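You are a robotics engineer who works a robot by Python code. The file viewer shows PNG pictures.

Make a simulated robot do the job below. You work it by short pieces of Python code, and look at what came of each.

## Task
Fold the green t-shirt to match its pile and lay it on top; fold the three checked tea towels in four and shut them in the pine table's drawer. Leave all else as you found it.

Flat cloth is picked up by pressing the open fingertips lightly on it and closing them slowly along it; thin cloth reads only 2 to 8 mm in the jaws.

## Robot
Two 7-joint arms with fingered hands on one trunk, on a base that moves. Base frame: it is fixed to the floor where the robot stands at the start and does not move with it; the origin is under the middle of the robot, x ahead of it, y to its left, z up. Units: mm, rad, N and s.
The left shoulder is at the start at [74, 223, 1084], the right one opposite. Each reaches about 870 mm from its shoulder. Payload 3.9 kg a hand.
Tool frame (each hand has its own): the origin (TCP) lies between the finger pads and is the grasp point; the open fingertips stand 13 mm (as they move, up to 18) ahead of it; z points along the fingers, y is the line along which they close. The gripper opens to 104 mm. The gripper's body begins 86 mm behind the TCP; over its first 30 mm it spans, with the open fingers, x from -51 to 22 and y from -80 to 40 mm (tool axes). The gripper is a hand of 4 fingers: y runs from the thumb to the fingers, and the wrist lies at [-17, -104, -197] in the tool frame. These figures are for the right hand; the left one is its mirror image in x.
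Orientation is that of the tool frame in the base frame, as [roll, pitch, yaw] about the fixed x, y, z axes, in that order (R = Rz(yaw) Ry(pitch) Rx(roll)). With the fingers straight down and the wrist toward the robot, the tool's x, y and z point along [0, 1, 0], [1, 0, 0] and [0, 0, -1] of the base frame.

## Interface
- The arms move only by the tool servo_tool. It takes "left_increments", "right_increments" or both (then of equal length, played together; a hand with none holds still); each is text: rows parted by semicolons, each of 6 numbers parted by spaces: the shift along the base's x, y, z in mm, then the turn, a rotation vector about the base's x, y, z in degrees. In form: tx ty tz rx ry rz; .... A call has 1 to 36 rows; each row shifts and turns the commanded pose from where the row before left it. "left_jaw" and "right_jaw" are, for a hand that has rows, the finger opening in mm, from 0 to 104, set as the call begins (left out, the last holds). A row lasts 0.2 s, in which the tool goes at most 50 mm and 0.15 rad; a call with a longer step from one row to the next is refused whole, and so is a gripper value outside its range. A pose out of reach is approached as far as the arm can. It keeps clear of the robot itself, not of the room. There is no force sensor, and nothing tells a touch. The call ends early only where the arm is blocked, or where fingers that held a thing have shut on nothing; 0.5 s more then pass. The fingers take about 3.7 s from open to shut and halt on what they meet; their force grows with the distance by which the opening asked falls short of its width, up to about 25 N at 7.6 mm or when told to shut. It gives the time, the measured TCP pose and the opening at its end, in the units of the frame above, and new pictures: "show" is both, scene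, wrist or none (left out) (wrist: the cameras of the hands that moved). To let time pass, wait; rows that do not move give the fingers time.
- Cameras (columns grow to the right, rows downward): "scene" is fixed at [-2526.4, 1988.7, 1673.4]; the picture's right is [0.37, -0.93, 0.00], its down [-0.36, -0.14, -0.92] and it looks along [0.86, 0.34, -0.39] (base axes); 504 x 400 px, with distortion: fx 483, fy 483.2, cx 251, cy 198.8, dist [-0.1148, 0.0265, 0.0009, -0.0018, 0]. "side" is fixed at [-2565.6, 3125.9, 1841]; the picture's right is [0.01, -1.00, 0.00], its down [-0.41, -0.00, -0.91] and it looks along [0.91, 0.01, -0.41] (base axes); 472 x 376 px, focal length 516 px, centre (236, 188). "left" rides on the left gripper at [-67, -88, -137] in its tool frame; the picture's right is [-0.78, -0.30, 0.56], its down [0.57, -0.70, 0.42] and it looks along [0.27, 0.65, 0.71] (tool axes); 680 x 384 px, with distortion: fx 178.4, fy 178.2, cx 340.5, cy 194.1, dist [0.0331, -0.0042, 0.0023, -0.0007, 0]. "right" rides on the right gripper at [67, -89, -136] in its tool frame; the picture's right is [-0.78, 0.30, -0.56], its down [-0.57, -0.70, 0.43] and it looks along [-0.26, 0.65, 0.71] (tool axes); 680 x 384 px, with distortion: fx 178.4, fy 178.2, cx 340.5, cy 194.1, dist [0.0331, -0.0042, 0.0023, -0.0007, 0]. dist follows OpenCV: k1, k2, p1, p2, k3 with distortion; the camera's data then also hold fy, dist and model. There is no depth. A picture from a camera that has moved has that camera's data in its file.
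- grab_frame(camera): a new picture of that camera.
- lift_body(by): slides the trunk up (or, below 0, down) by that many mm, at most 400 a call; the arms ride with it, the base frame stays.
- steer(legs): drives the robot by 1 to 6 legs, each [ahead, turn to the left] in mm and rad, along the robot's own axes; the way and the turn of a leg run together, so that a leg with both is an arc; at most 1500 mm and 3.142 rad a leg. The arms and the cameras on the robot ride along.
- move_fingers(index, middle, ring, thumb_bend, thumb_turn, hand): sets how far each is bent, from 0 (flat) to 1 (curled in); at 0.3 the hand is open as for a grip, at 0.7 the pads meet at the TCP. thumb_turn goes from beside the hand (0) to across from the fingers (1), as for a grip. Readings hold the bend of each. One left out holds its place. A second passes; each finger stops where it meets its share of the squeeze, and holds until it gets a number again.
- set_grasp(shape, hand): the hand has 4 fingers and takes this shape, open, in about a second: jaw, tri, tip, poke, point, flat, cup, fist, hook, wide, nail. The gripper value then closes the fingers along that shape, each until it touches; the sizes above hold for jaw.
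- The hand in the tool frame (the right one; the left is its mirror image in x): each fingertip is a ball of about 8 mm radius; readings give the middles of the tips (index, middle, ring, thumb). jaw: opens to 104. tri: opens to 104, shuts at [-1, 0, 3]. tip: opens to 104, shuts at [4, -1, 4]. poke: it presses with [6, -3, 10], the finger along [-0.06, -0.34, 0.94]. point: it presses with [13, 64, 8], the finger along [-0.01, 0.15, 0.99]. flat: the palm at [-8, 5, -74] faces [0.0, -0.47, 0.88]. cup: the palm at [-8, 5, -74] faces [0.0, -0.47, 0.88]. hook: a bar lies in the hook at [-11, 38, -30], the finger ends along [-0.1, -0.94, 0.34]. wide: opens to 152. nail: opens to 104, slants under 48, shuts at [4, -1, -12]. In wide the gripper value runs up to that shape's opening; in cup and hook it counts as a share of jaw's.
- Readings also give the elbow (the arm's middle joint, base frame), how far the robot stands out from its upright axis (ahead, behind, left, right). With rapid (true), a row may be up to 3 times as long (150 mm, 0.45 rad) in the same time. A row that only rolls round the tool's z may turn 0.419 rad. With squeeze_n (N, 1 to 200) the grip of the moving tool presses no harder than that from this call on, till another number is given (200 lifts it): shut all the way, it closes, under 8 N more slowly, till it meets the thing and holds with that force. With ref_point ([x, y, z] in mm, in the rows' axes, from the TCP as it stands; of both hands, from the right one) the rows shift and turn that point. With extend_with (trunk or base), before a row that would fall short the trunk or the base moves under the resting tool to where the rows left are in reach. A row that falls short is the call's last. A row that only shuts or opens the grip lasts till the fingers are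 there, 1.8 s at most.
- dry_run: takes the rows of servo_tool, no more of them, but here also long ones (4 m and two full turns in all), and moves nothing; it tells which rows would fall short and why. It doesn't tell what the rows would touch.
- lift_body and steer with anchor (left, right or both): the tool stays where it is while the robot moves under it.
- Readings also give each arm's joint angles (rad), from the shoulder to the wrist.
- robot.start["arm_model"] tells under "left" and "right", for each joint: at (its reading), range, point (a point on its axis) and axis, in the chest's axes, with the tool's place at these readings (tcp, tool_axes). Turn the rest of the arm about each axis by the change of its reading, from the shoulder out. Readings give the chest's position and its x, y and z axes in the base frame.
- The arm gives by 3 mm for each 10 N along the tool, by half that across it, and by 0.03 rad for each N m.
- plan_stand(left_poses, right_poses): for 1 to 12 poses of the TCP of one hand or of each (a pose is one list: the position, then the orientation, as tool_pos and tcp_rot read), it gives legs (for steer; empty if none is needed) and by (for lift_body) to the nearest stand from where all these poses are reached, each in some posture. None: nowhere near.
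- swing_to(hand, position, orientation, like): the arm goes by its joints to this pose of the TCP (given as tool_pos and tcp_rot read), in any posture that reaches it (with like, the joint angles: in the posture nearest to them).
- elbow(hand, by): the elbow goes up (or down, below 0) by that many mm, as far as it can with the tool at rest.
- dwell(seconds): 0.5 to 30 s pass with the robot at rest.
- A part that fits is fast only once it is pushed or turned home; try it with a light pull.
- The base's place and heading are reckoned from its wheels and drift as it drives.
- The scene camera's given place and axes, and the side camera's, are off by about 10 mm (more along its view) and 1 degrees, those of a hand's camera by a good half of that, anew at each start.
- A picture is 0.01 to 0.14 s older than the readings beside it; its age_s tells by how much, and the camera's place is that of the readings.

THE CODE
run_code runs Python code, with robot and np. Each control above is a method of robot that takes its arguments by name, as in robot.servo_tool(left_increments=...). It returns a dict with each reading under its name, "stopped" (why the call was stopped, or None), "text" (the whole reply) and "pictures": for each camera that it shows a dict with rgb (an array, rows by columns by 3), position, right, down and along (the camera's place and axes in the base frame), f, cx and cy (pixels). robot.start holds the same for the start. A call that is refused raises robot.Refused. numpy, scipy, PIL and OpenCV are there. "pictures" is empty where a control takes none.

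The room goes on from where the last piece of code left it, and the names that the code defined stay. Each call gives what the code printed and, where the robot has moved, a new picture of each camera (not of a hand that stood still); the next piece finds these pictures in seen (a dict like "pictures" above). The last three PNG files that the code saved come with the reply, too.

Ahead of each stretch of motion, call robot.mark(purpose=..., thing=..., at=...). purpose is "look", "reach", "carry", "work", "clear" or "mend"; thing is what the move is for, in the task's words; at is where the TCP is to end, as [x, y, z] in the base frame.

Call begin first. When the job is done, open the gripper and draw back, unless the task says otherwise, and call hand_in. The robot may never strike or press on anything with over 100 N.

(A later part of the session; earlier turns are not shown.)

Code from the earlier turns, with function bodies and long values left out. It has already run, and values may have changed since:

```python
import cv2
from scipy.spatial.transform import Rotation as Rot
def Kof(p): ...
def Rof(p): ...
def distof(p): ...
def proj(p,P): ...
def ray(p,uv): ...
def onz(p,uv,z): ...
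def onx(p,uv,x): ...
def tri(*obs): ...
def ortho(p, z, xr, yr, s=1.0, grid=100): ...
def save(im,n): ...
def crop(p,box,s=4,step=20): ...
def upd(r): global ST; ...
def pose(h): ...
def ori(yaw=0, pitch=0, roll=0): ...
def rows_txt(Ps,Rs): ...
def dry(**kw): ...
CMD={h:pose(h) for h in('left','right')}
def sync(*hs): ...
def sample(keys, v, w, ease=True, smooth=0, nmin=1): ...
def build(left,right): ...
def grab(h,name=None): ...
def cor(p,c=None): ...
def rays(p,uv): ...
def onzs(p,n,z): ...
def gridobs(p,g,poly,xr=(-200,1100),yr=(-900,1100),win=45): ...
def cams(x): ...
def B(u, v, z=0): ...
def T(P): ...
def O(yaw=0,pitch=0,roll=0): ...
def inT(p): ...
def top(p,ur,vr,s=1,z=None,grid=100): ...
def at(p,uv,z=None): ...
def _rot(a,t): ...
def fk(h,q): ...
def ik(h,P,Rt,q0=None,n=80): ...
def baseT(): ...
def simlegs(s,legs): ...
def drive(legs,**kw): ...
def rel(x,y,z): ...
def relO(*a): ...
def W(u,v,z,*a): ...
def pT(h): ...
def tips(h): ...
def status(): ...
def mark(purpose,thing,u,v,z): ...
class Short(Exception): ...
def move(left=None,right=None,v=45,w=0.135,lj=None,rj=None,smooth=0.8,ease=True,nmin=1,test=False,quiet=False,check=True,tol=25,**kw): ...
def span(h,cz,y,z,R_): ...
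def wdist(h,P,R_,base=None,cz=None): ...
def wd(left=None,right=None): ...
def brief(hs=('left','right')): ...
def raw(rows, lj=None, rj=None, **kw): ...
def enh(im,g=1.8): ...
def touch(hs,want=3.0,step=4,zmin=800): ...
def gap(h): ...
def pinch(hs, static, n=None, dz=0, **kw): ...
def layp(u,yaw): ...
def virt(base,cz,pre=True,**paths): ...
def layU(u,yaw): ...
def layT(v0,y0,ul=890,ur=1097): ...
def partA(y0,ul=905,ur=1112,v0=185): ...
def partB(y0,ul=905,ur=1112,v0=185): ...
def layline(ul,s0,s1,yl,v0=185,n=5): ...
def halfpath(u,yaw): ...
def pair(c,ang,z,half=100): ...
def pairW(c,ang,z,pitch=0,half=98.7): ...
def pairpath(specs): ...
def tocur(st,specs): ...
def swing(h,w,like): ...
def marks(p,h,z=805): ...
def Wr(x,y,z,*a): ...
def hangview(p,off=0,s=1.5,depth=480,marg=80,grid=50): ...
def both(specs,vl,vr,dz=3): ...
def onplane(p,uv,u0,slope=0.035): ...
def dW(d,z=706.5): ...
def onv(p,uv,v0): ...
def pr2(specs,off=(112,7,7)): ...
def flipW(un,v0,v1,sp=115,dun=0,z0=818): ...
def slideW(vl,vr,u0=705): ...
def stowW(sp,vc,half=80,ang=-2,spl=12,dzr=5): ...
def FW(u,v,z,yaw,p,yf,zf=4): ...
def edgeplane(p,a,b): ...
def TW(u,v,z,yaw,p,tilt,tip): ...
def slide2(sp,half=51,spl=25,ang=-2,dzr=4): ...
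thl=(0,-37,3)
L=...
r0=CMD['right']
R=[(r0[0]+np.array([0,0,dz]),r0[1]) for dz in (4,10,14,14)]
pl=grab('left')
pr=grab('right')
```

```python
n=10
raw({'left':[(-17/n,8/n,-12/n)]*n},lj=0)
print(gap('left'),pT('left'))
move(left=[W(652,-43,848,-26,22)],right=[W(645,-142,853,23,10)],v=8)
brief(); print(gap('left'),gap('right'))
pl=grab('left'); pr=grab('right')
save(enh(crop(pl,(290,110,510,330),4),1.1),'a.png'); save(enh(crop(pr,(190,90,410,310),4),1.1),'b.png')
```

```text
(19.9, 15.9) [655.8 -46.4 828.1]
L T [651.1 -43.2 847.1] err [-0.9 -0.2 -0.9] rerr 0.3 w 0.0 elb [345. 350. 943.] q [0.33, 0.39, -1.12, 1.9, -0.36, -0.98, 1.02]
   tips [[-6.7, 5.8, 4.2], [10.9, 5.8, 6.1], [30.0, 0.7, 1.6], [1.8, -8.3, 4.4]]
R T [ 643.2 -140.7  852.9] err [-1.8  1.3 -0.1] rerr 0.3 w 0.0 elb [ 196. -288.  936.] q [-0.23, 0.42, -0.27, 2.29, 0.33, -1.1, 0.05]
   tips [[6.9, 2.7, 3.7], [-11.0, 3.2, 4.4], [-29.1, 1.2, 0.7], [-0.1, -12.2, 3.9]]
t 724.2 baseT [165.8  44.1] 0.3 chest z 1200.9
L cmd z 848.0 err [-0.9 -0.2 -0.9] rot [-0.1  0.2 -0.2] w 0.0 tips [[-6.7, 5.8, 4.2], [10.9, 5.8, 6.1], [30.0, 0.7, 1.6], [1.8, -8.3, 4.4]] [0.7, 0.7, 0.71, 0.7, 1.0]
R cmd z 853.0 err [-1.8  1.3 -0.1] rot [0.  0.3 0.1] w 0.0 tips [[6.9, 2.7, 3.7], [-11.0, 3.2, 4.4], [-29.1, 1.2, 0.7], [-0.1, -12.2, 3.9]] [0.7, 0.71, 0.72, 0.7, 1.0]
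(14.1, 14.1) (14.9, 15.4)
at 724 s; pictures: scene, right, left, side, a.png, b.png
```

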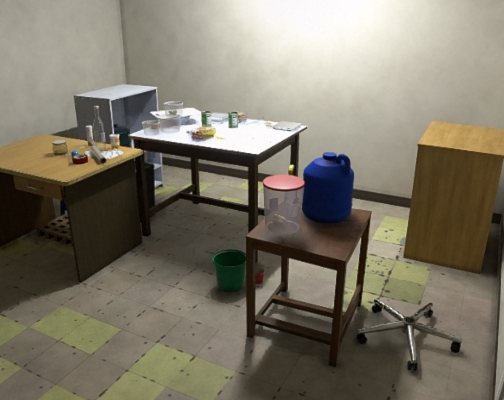

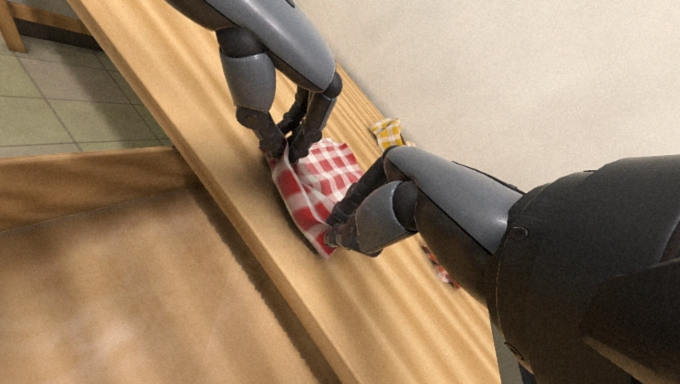

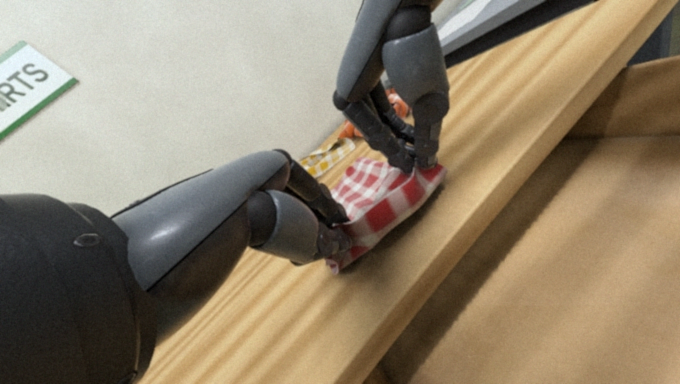

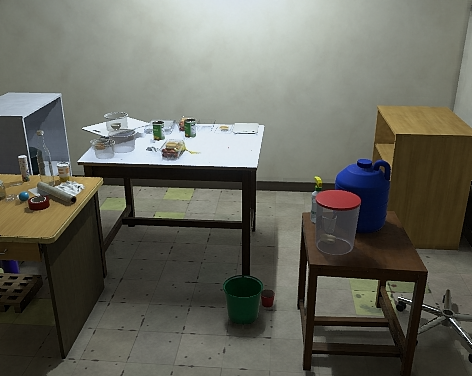

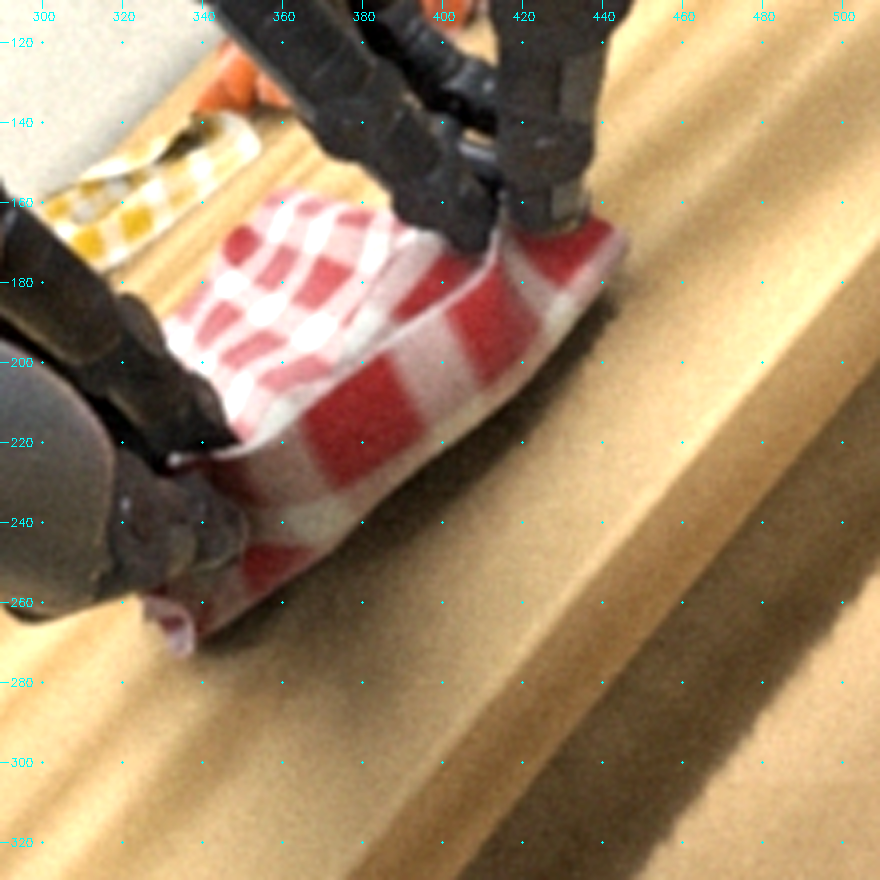

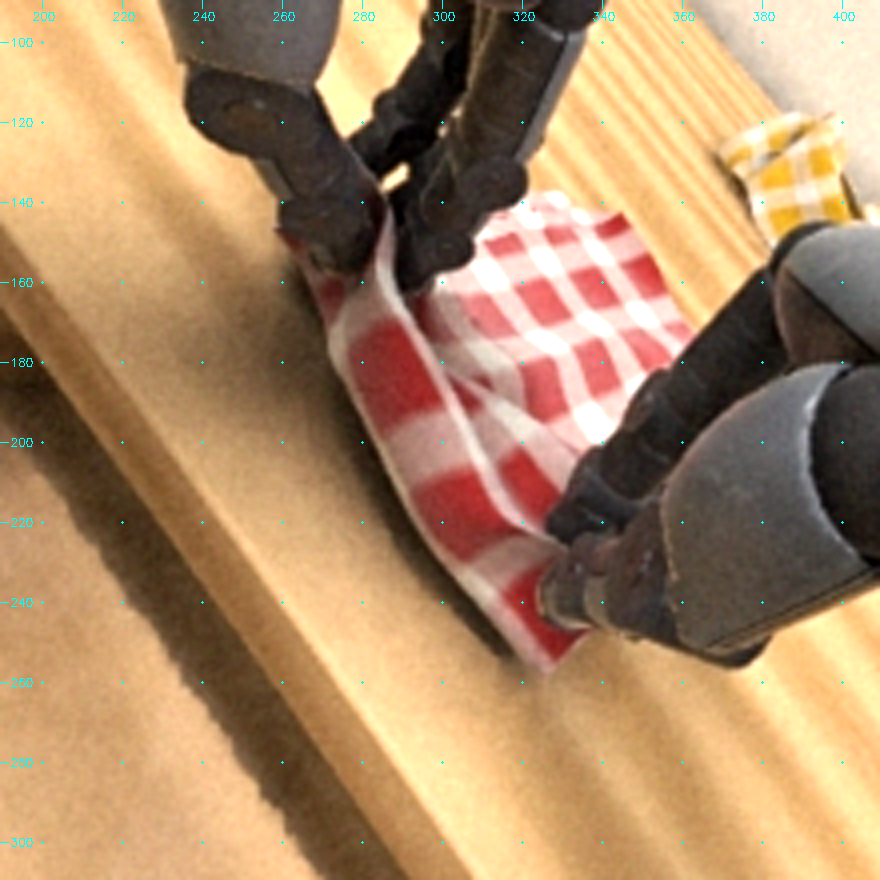

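```python
Ls,Rs=slide2([(600,-86,840,8),(545,-79,808,0),(490,-73,760,-6),(445,-68,714,-10),(410,-66,690,-12)],half=49.5,ang=-3)
mark('carry','red checked tea towel',410,-17,690)
if move(left=Ls,right=Rs,test=True):
    move(left=Ls,right=Rs,v=[20,24,26,24,14])
brief(); print(gap('left'),gap('right'))
pl=grab('left'); pr=grab('right')
save(top(pl,(340,700),(-260,120),2.2,z=672),'a.png'); save(top(pr,(340,700),(-260,120),2.2,z=672),'b.png')
```

```text
9 rows: every row is in reach
L T [412.2 -16.8 690.4] err [-0.4 -0.2  0.4] rerr 0.3 w 0.0 elb [262. 356. 925.] q [0.08, 0.4, -1.42, 1.92, -0.23, -1.29, 1.01]
   tips [[-6.7, 5.8, 4.2], [10.9, 5.8, 6.1], [30.0, 0.7, 1.6], [1.8, -8.3, 4.4]]
R T [ 406.6 -113.5  694.5] err [-0.8  1.9  0.5] rerr 0.3 w 0.0 elb [  36. -252.  999.] q [-0.79, 0.4, -0.58, 2.25, -0.12, -0.94, 0.11]
   tips [[7.6, 3.8, 4.7], [-10.7, 3.7, 3.8], [-29.1, 1.2, 0.7], [-0.1, -12.2, 3.9]]
t 727.9 baseT [165.8  44.1] 0.3 chest z 1201.1
L cmd z 690.0 err [-0.4 -0.2  0.4] rot [-0.1  0.3 -0.1] w 0.0 tips [[-6.7, 5.8, 4.2], [10.9, 5.8, 6.1], [30.0, 0.7, 1.6], [1.8, -8.3, 4.4]] [0.7, 0.7, 0.71, 0.7, 1.0]
R cmd z 694.0 err [-0.8  1.9  0.5] rot [ 0.3 -0.1 -0.1] w 0.0 tips [[7.6, 3.8, 4.7], [-10.7, 3.7, 3.8], [-29.1, 1.2, 0.7], [-0.1, -12.2, 3.9]] [0.7, 0.71, 0.72, 0.7, 1.0]
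(14.1, 14.1) (16.0, 15.9)
at 728 s; pictures: scene, right, left, side, a.png, b.png
```

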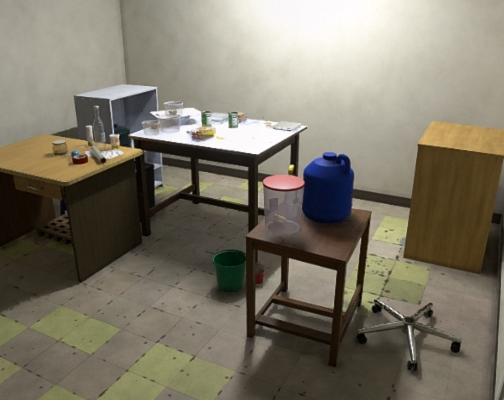

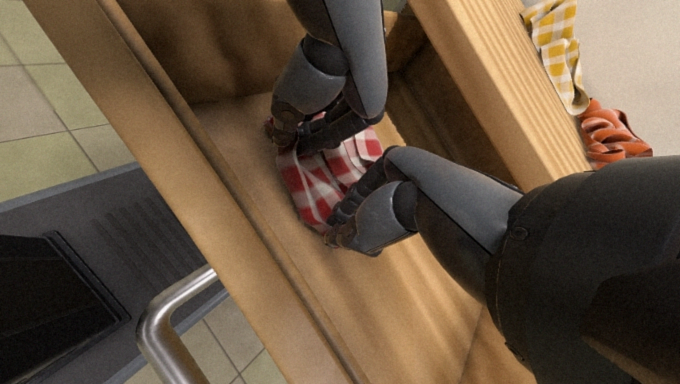

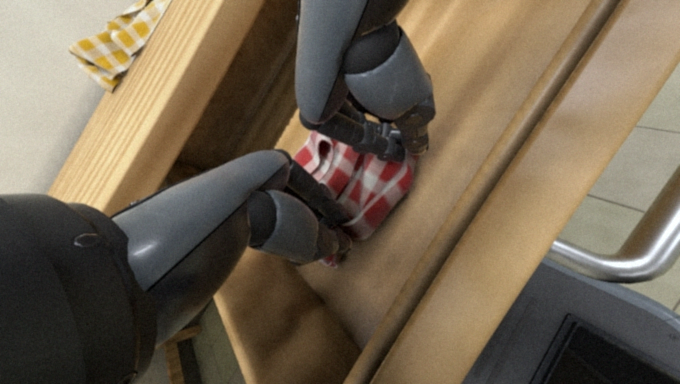

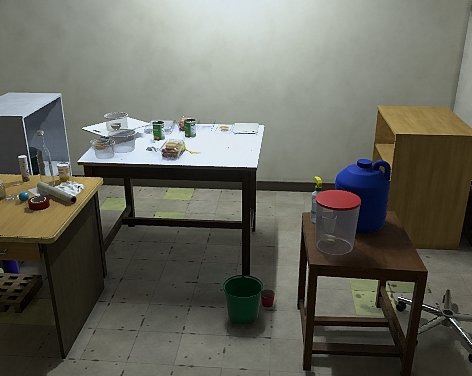

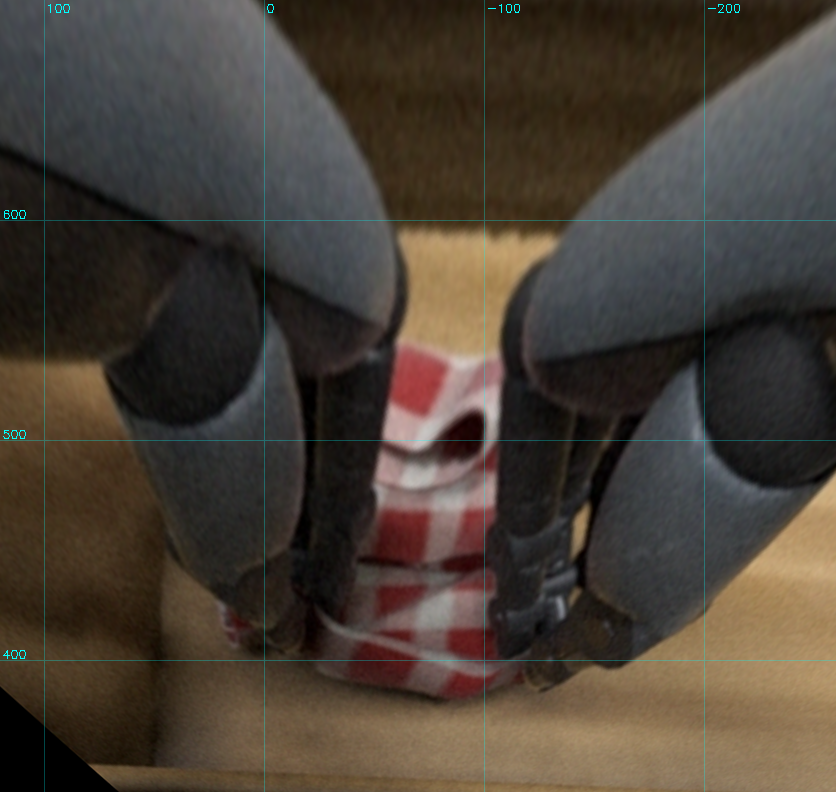

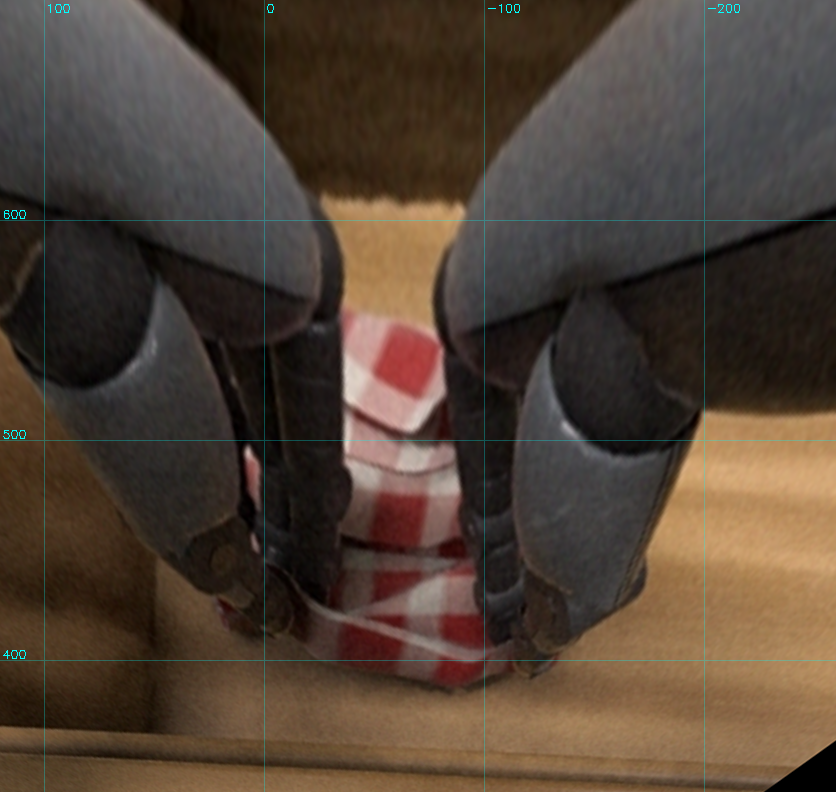

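```python
save(enh(crop(pl,(280,115,430,275),6),1.2),'a.png'); save(enh(crop(pr,(255,105,405,255),6),1.2),'b.png')
```

```text
at 728 s; pictures: a.png, b.png
```

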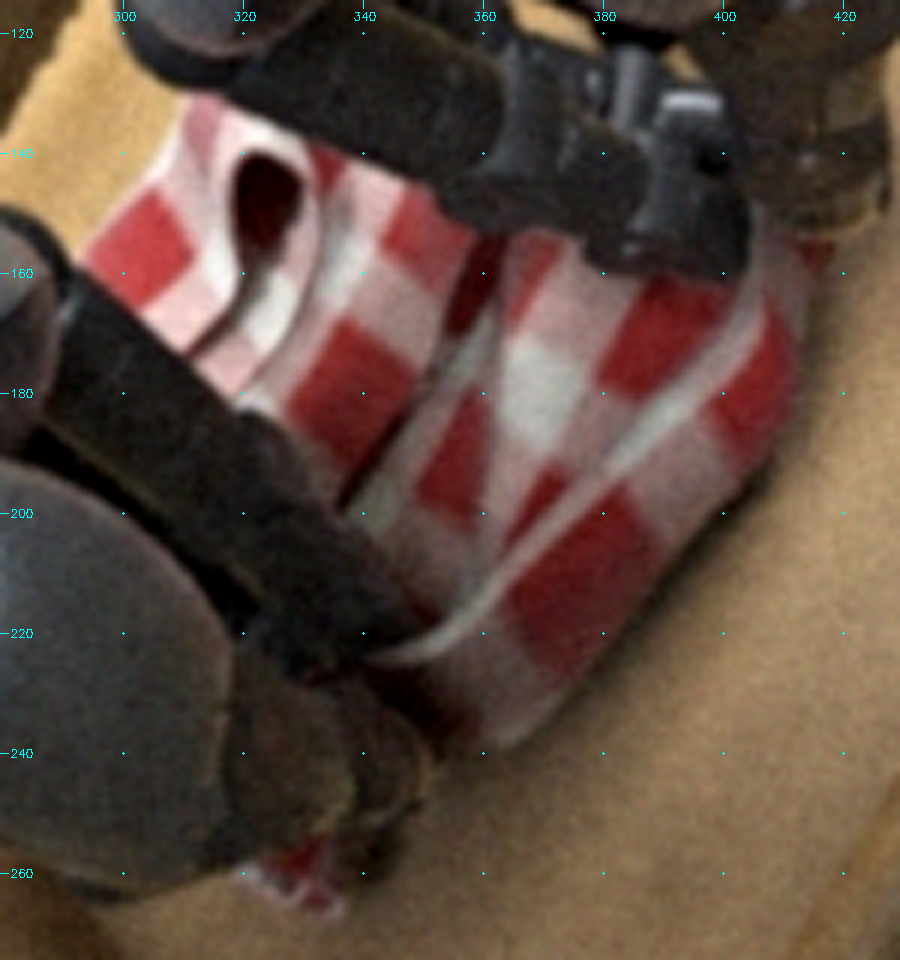

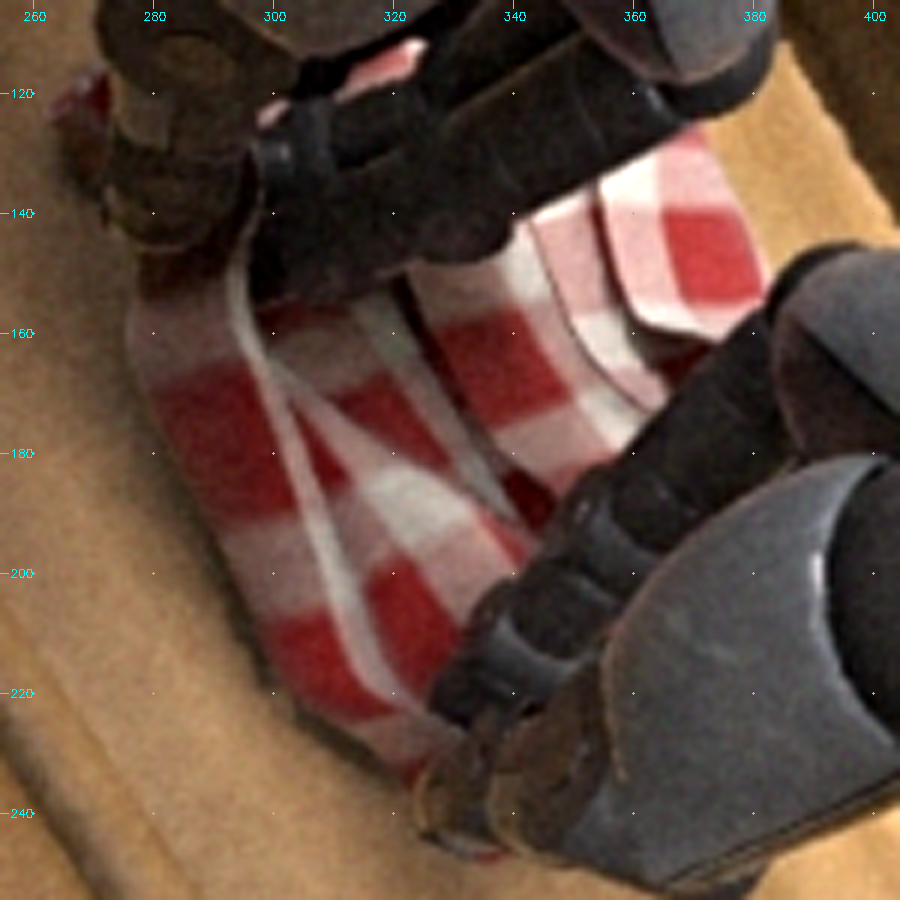

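```python
Ls,Rs=slide2([(425,-66,750,-12),(470,-66,850,-14),(530,-66,925,-14),(560,-66,930,-12)],half=49.5,ang=-2)
Lq,Rq=slide2([(573,-66,900,-12),(556,-66,873,-12),(505,-66,820,-12),(450,-66,762,-14),(405,-66,716,-18),(383,-66,692,-22)],half=49.5,ang=-2)
mark('mend','red checked tea towel',560,-17,930)
if move(left=Ls+Lq,right=Rs+Rq,test=True):
    move(left=Ls,right=Rs,v=[20,28,24,12])
brief(); print(gap('left'),gap('right'))
pl=grab('left'); pr=grab('right')
save(enh(crop(pl,(290,110,510,330),4),1.1),'a.png'); save(enh(crop(pr,(170,110,390,330),4),1.1),'b.png')
```

```text
16 rows: left hand would fall short: row 4, 5, 6, 7 (row 4: the arm would meet the other arm; short by 4.0 mm and 0.0 rad; another posture of the arm reaches the last pose; with extend_with the robot looks for a place from which the rows are in reach)
right hand would fall short: row 4 (row 4: the arm would meet the robot's body; short by 24.0 mm and 0.0 rad; another posture of the arm reaches the last pose; with extend_with the robot looks for a place from which the rows are in reach)
L cmd z 690.0 err [-0.4 -0.2  0.4] rot [-0.1  0.3 -0.1] w 0.0 tips [[-6.7, 5.8, 4.2], [10.9, 5.8, 6.1], [30.0, 0.7, 1.6], [1.8, -8.3, 4.4]] [0.7, 0.7, 0.71, 0.7, 1.0]
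R cmd z 694.0 err [-0.8  1.9  0.5] rot [ 0.3 -0.1 -0.1] w 0.0 tips [[7.6, 3.8, 4.7], [-10.7, 3.7, 3.8], [-29.1, 1.2, 0.7], [-0.1, -12.2, 3.9]] [0.7, 0.71, 0.72, 0.7, 1.0]
(14.1, 14.1) (16.0, 15.9)
at 728 s; pictures: scene, side, a.png, b.png
```

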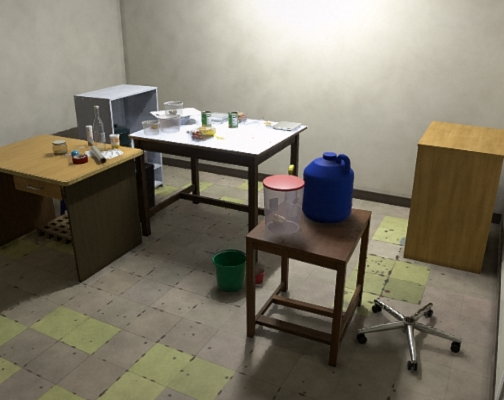

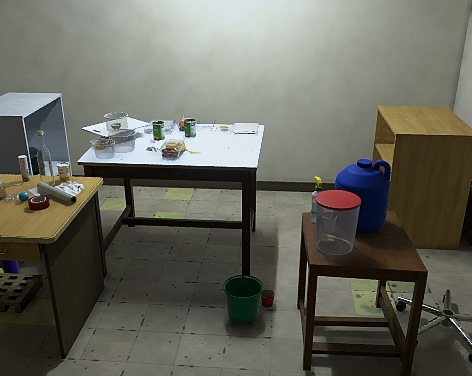

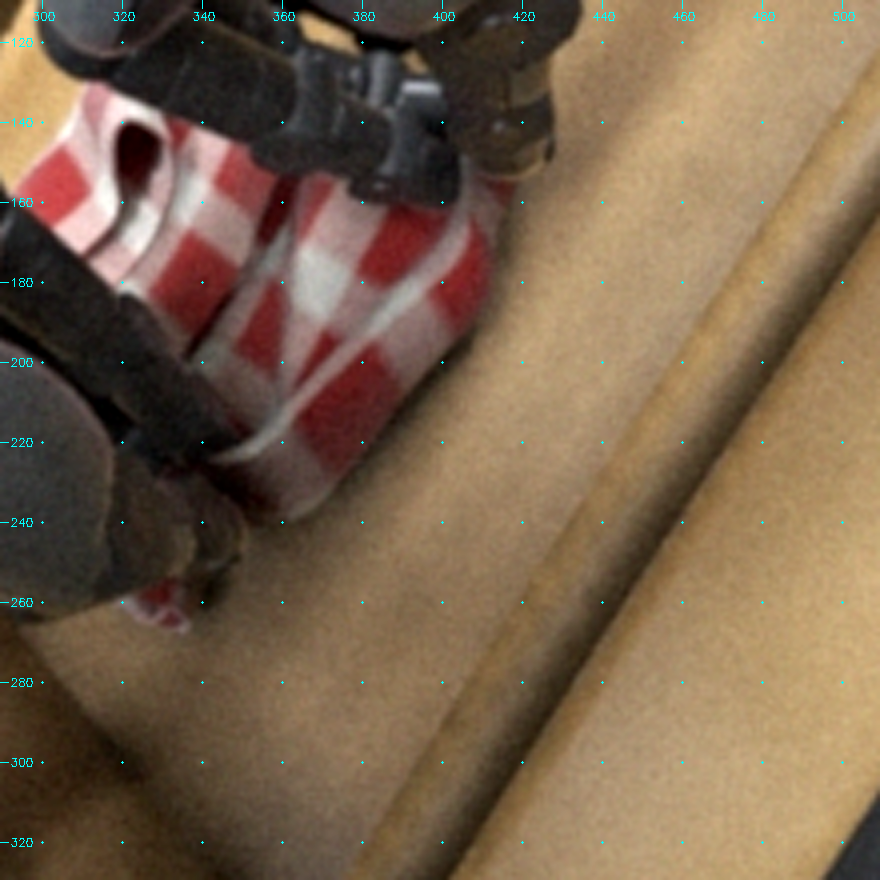

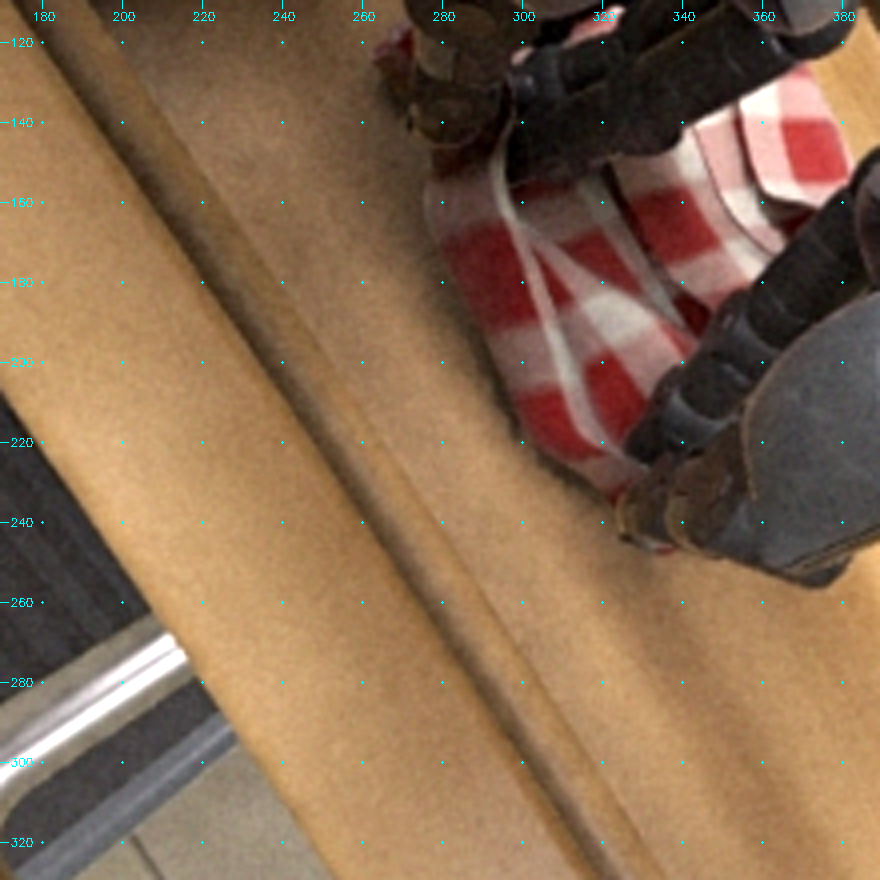

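```python
ev=B(0,1,0)-B(0,0,0)
def pair(sp,half=49.5,spl=25,ang=-2,dzr=4):
    L=[];R=[]; a=np.radians(ang)
    for u,vc,z,p in sp:
        Q=Rot.from_rotvec(np.array(ev)*np.radians(-p))
        L.append((B(u-half*np.sin(a),vc+half*np.cos(a),z),Q*W(0,0,0,ang-spl,0)[1]))
        R.append((B(u+half*np.sin(a),vc-half*np.cos(a),z+dzr),Q*W(0,0,0,ang+spl,0)[1]))
    return L,R
Ls,Rs=pair([(435,-66,750,-14),(490,-66,850,-16),(540,-66,920,-16),(560,-66,928,-14)])
Lq,Rq=pair([(573,-66,900,-12),(556,-66,873,-12),(505,-66,820,-14),(450,-66,762,-16),(405,-66,716,-20),(383,-66,692,-24)])
print(Ls[0][1].apply([0,0,1]))
move(left=Ls+Lq,right=Rs+Rq,test=True)
for b,cz in [((166,44,0.3),1260),((120,44,0.3),1201),((120,44,0.3),1240)]:
    print(b,cz,virt(b,cz,left=Ls+Lq,right=Rs+Rq))
```

```text
[-0.2  0.  -1. ]
15 rows: every row is in reach
(166, 44, 0.3) 1260 every row is in reach
(120, 44, 0.3) 1201 every row is in reach
(120, 44, 0.3) 1240 every row is in reach
at 728 s; pictures: scene, side
```

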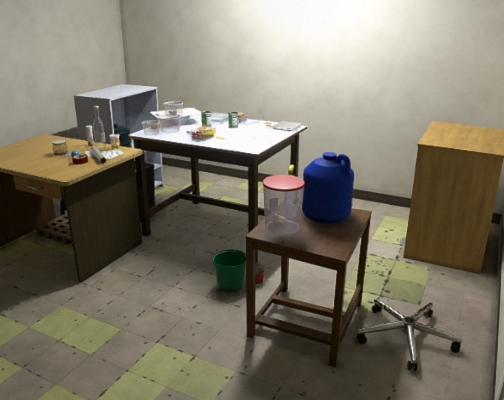

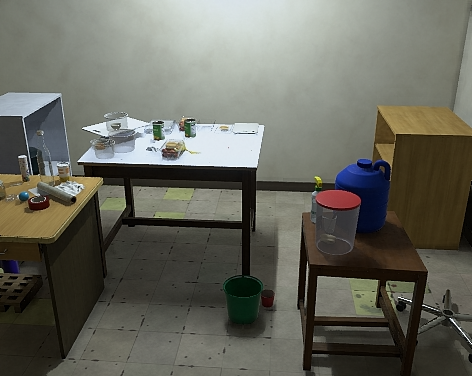

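```python
move(left=Ls,right=Rs,v=[20,28,24,12])
brief(); print(gap('left'),gap('right'))
pl=grab('left'); pr=grab('right')
save(enh(crop(pl,(290,110,510,330),4),1.1),'a.png'); save(enh(crop(pr,(170,110,390,330),4),1.1),'b.png')
```

```text
L T [560.5 -16.3 927. ] err [-1.2  0.2 -1. ] rerr 0.5 w 0.0 elb [385. 306. 953.] q [0.45, 0.24, -0.9, 2.19, 0.36, -1.8, 0.79]
   tips [[-6.7, 5.8, 4.2], [10.9, 5.8, 6.1], [30.0, 0.7, 1.6], [1.8, -8.3, 4.4]]
R T [ 556.8 -114.   931.6] err [-1.4  1.5 -0.4] rerr 0.5 w 0.0 elb [ 259. -212.  914.] q [-0.02, 0.15, -0.25, 2.48, 0.3, -1.99, 0.1]
   tips [[7.6, 3.8, 4.7], [-10.8, 3.6, 4.8], [-29.1, 1.2, 0.7], [-0.1, -12.2, 3.9]]
t 731.3 baseT [165.8  44.1] 0.3 chest z 1201.7
L cmd z 928.0 err [-1.2  0.2 -1. ] rot [ 0.1  0.2 -0.4] w 0.0 tips [[-6.7, 5.8, 4.2], [10.9, 5.8, 6.1], [30.0, 0.7, 1.6], [1.8, -8.3, 4.4]] [0.7, 0.69, 0.71, 0.7, 1.0]
R cmd z 932.0 err [-1.4  1.5 -0.4] rot [0.2 0.3 0.3] w 0.0 tips [[7.6, 3.8, 4.7], [-10.8, 3.6, 4.8], [-29.1, 1.2, 0.7], [-0.1, -12.2, 3.9]] [0.7, 0.71, 0.72, 0.7, 1.0]
(14.1, 14.1) (16.0, 15.8)
at 731 s; pictures: scene, right, left, side, a.png, b.png
```

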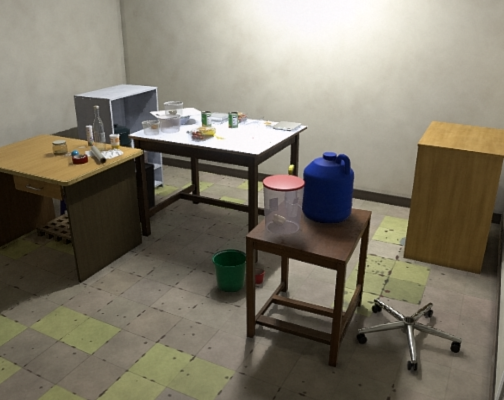

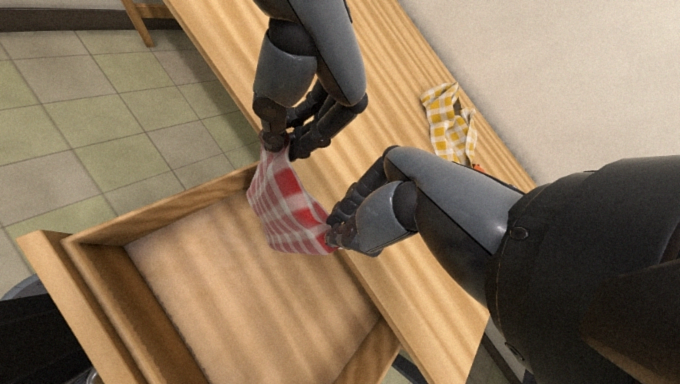

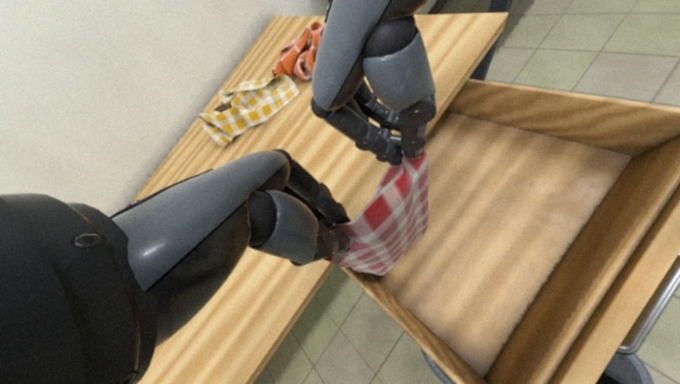

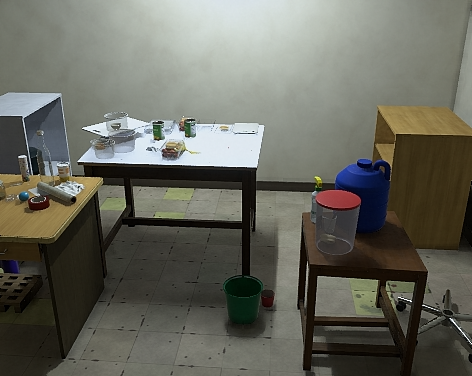

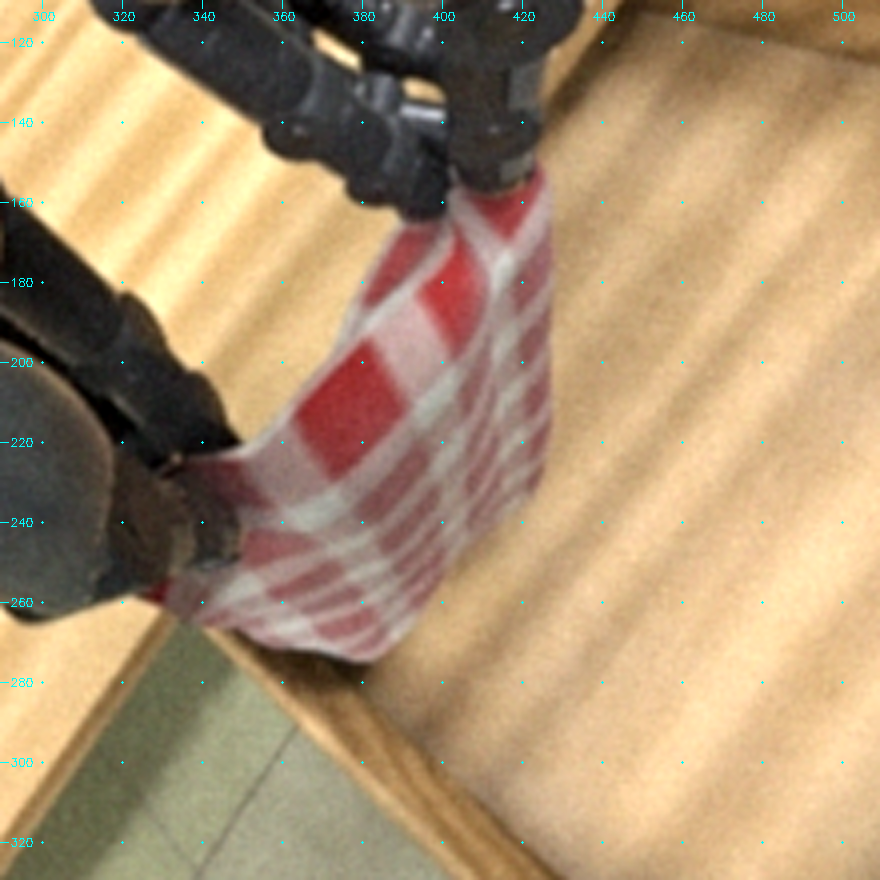

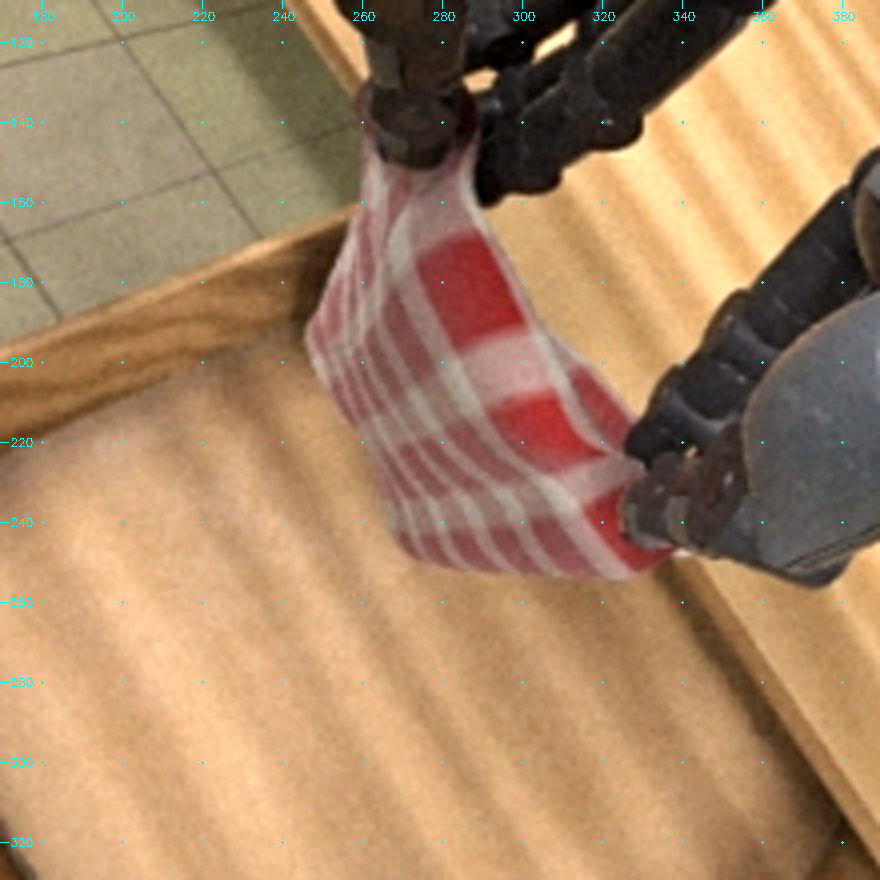

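```python
print(tri((inT(pl),(383,274)),(inT(pr),(246,195))),tri((inT(pl),(423,233)),(inT(pr),(271,247))))
for uv in [(632,157),(487,378),(450,113)]: print(uv,at(pl,uv,z=665))
for uv in [(124,246),(205,375)]: print(uv,at(pr,uv,z=665))
print(tri((inT(pl),(487,378)),(inT(pr),(124,246))))
```

```text
(array([532.2,  18.1, 732.1]), array([0.8, 0.8])) (array([516.5, -86.1, 686. ]), array([0.5, 0.5]))
(632, 157) [ 329.3 -360.6  665. ]
(487, 378) [345.7  52.1 665. ]
(450, 113) [ 605.3 -372.3  665. ]
(124, 246) [351.1  57.7 665. ]
(205, 375) [ 341.2 -185.   665. ]
(array([365.6,  40.3, 716. ]), array([1.6, 1.6]))
at 731 s; pictures: none, as the robot has not moved
```

```python
def ov(p,pts,col=(0,255,255),r=1):
    q=inT(p); im=p['rgb'].copy()
    for uv in proj(q,np.array(pts,float)): cv2.circle(im,tuple(int(x) for x in np.round(uv)),r,col,-1)
    d=dict(p); d['rgb']=im; return d
A=[(548,-136,z) for z in np.arange(915,690,-38)]+[(555,12,z) for z in np.arange(915,690,-38)]
Bp=[(520,v,705) for v in (-136,-100,-60,-25,12)]
save(crop(ov(ov(pl,A,r=0),Bp,(0,0,255),0),(320,140,450,290),6),'a.png'); save(crop(ov(ov(pr,A,r=0),Bp,(0,0,255),0),(225,125,355,275),6),'b.png')
```

```text
at 731 s; pictures: a.png, b.png
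```

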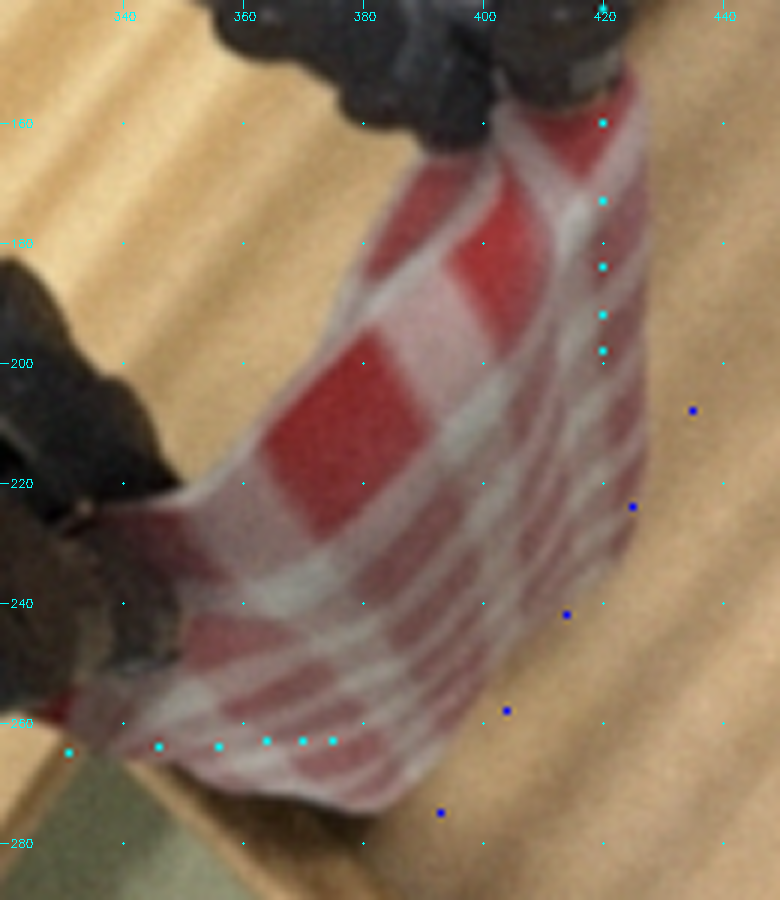

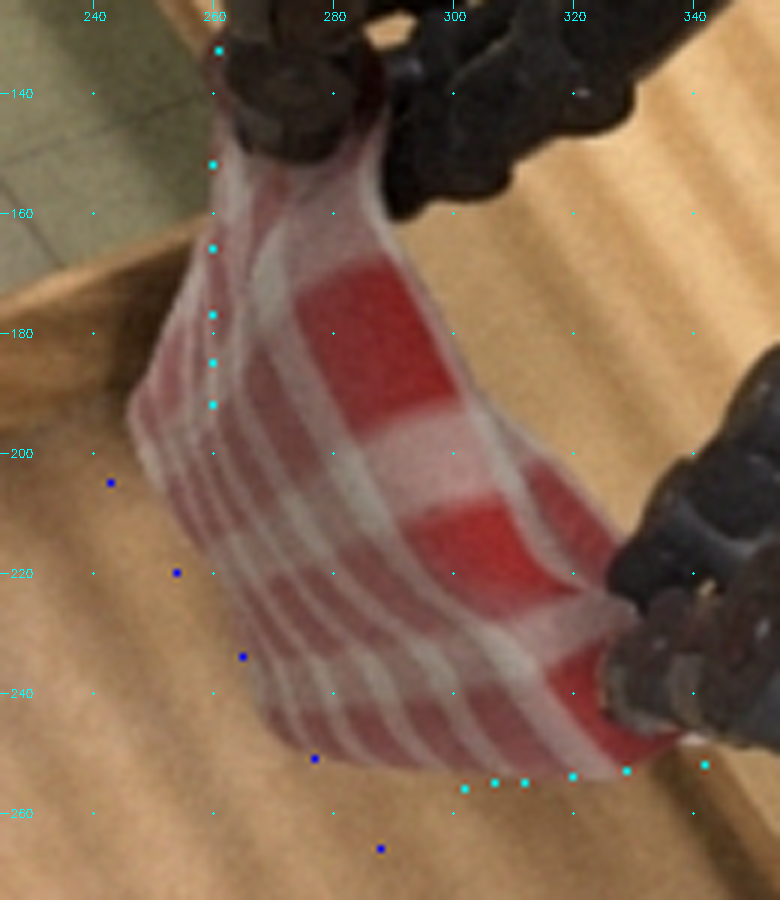

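```python
import inspect
brief()
pl=grab('left'); pr=grab('right')
save(crop(pl,(0,0,680,384),2),'a.png'); save(crop(pr,(0,0,680,384),2),'b.png')
```

```text
L cmd z 928.0 err [-1.2  0.2 -1. ] rot [ 0.1  0.2 -0.4] w 0.0 tips [[-6.7, 5.8, 4.2], [10.9, 5.8, 6.1], [30.0, 0.7, 1.6], [1.8, -8.3, 4.4]] [0.7, 0.69, 0.71, 0.7, 1.0]
R cmd z 932.0 err [-1.4  1.5 -0.4] rot [0.2 0.3 0.3] w 0.0 tips [[7.6, 3.8, 4.7], [-10.8, 3.6, 4.8], [-29.1, 1.2, 0.7], [-0.1, -12.2, 3.9]] [0.7, 0.71, 0.72, 0.7, 1.0]
at 733 s; pictures: a.png, b.png
```

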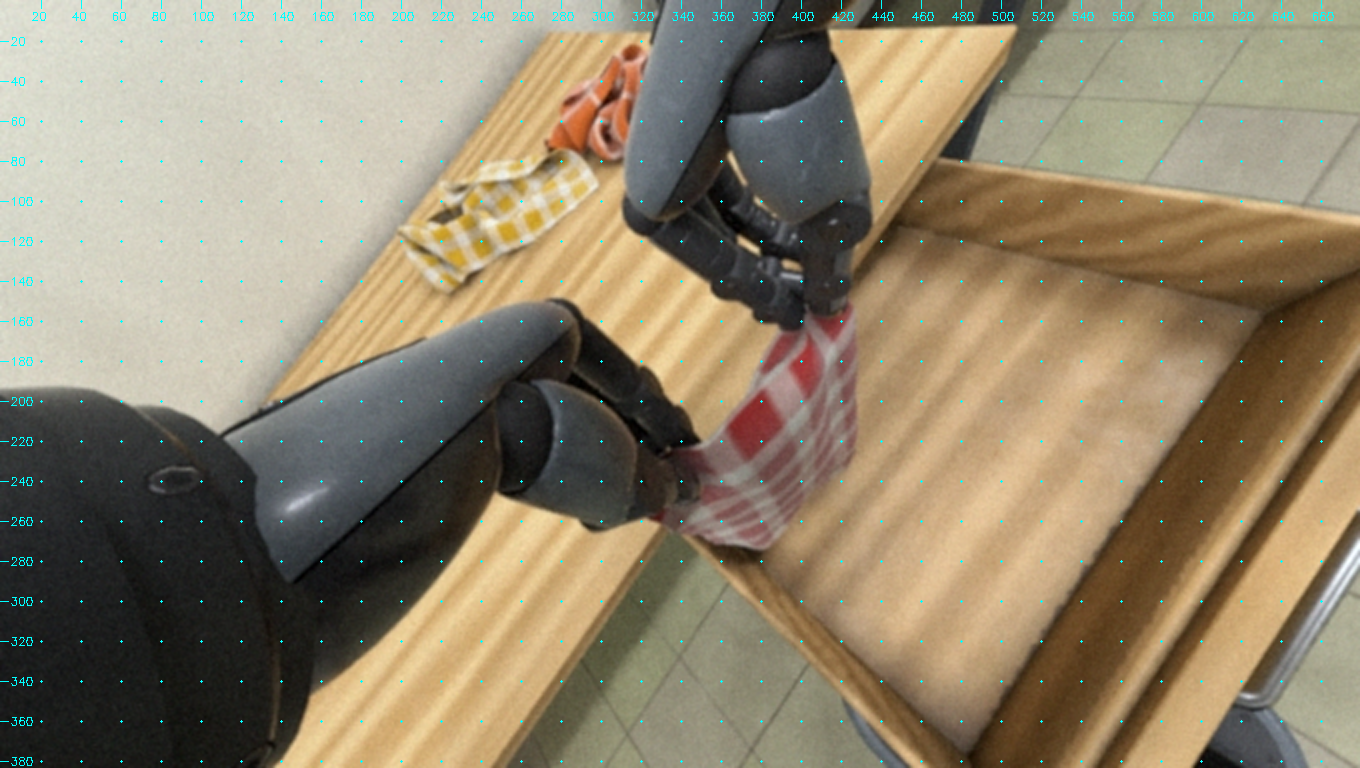

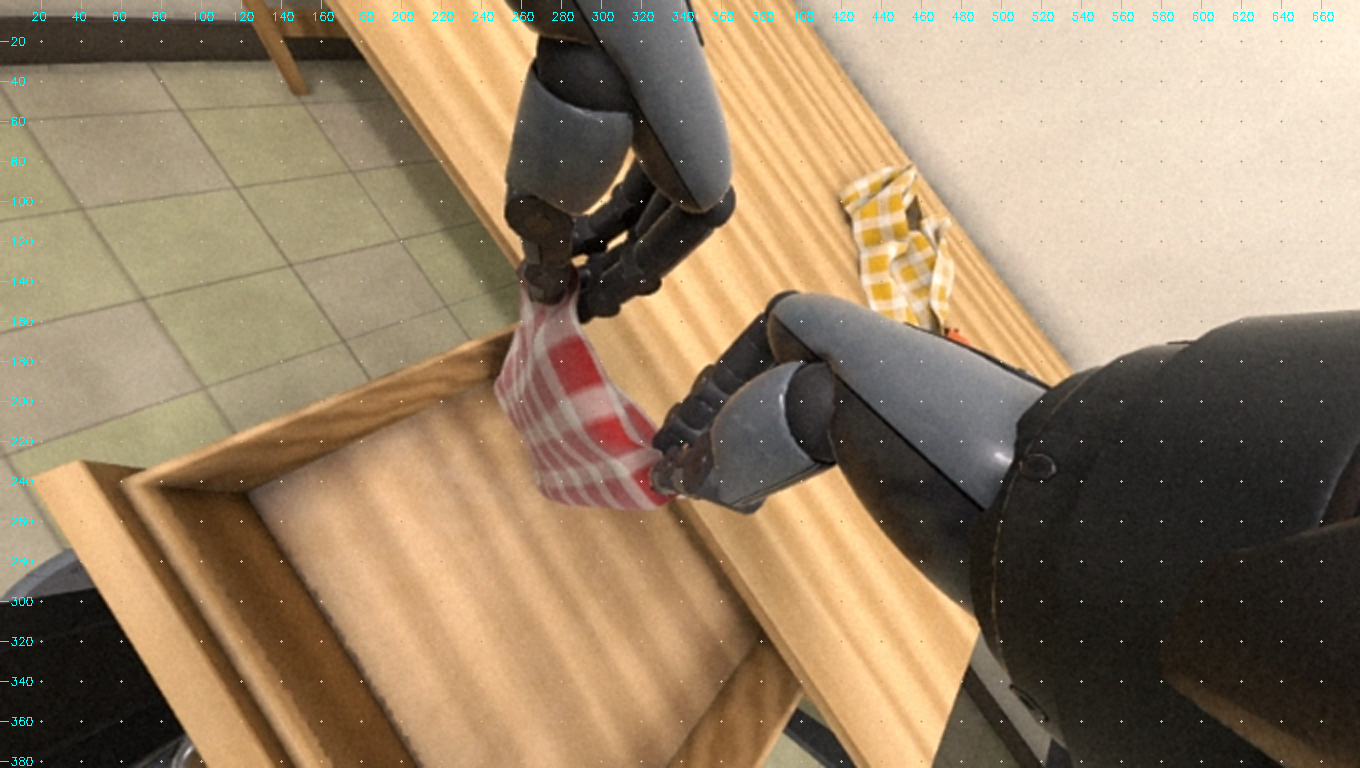

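```python
sp=[(420,-58,922,-14),(385,-54,900,-12),(410,-54,862,-6),(465,-54,797,8),(520,-54,733,20),(548,-54,695,27)]
La,Ra=pair(sp)
for ub in (60,80,100,120):
    print(ub, virt((ub,44,0.3),1201,left=La,right=Ra))
```

```text
60 right hand would fall short: row 3, 4, 5 (row 3: the arm would meet the robot's body; short by 7.0 mm and 0.017 rad; another posture of the arm reache
80 right hand would fall short: row 3, 4, 5, 6 (row 3: the arm would meet the robot's body; short by 34.0 mm and 0.07 rad; another posture of the arm rea
100 right hand would fall short: row 3, 4, 5, 6 (row 3: the arm would meet the robot's body; short by 58.0 mm and 0.105 rad; another posture of the arm re
120 right hand would fall short: row 3, 4, 5, 6, 7 (row 3: the arm would meet the robot's body; short by 81.0 mm and 0.14 rad; another posture of the arm
at 733 s; pictures: scene, side
```

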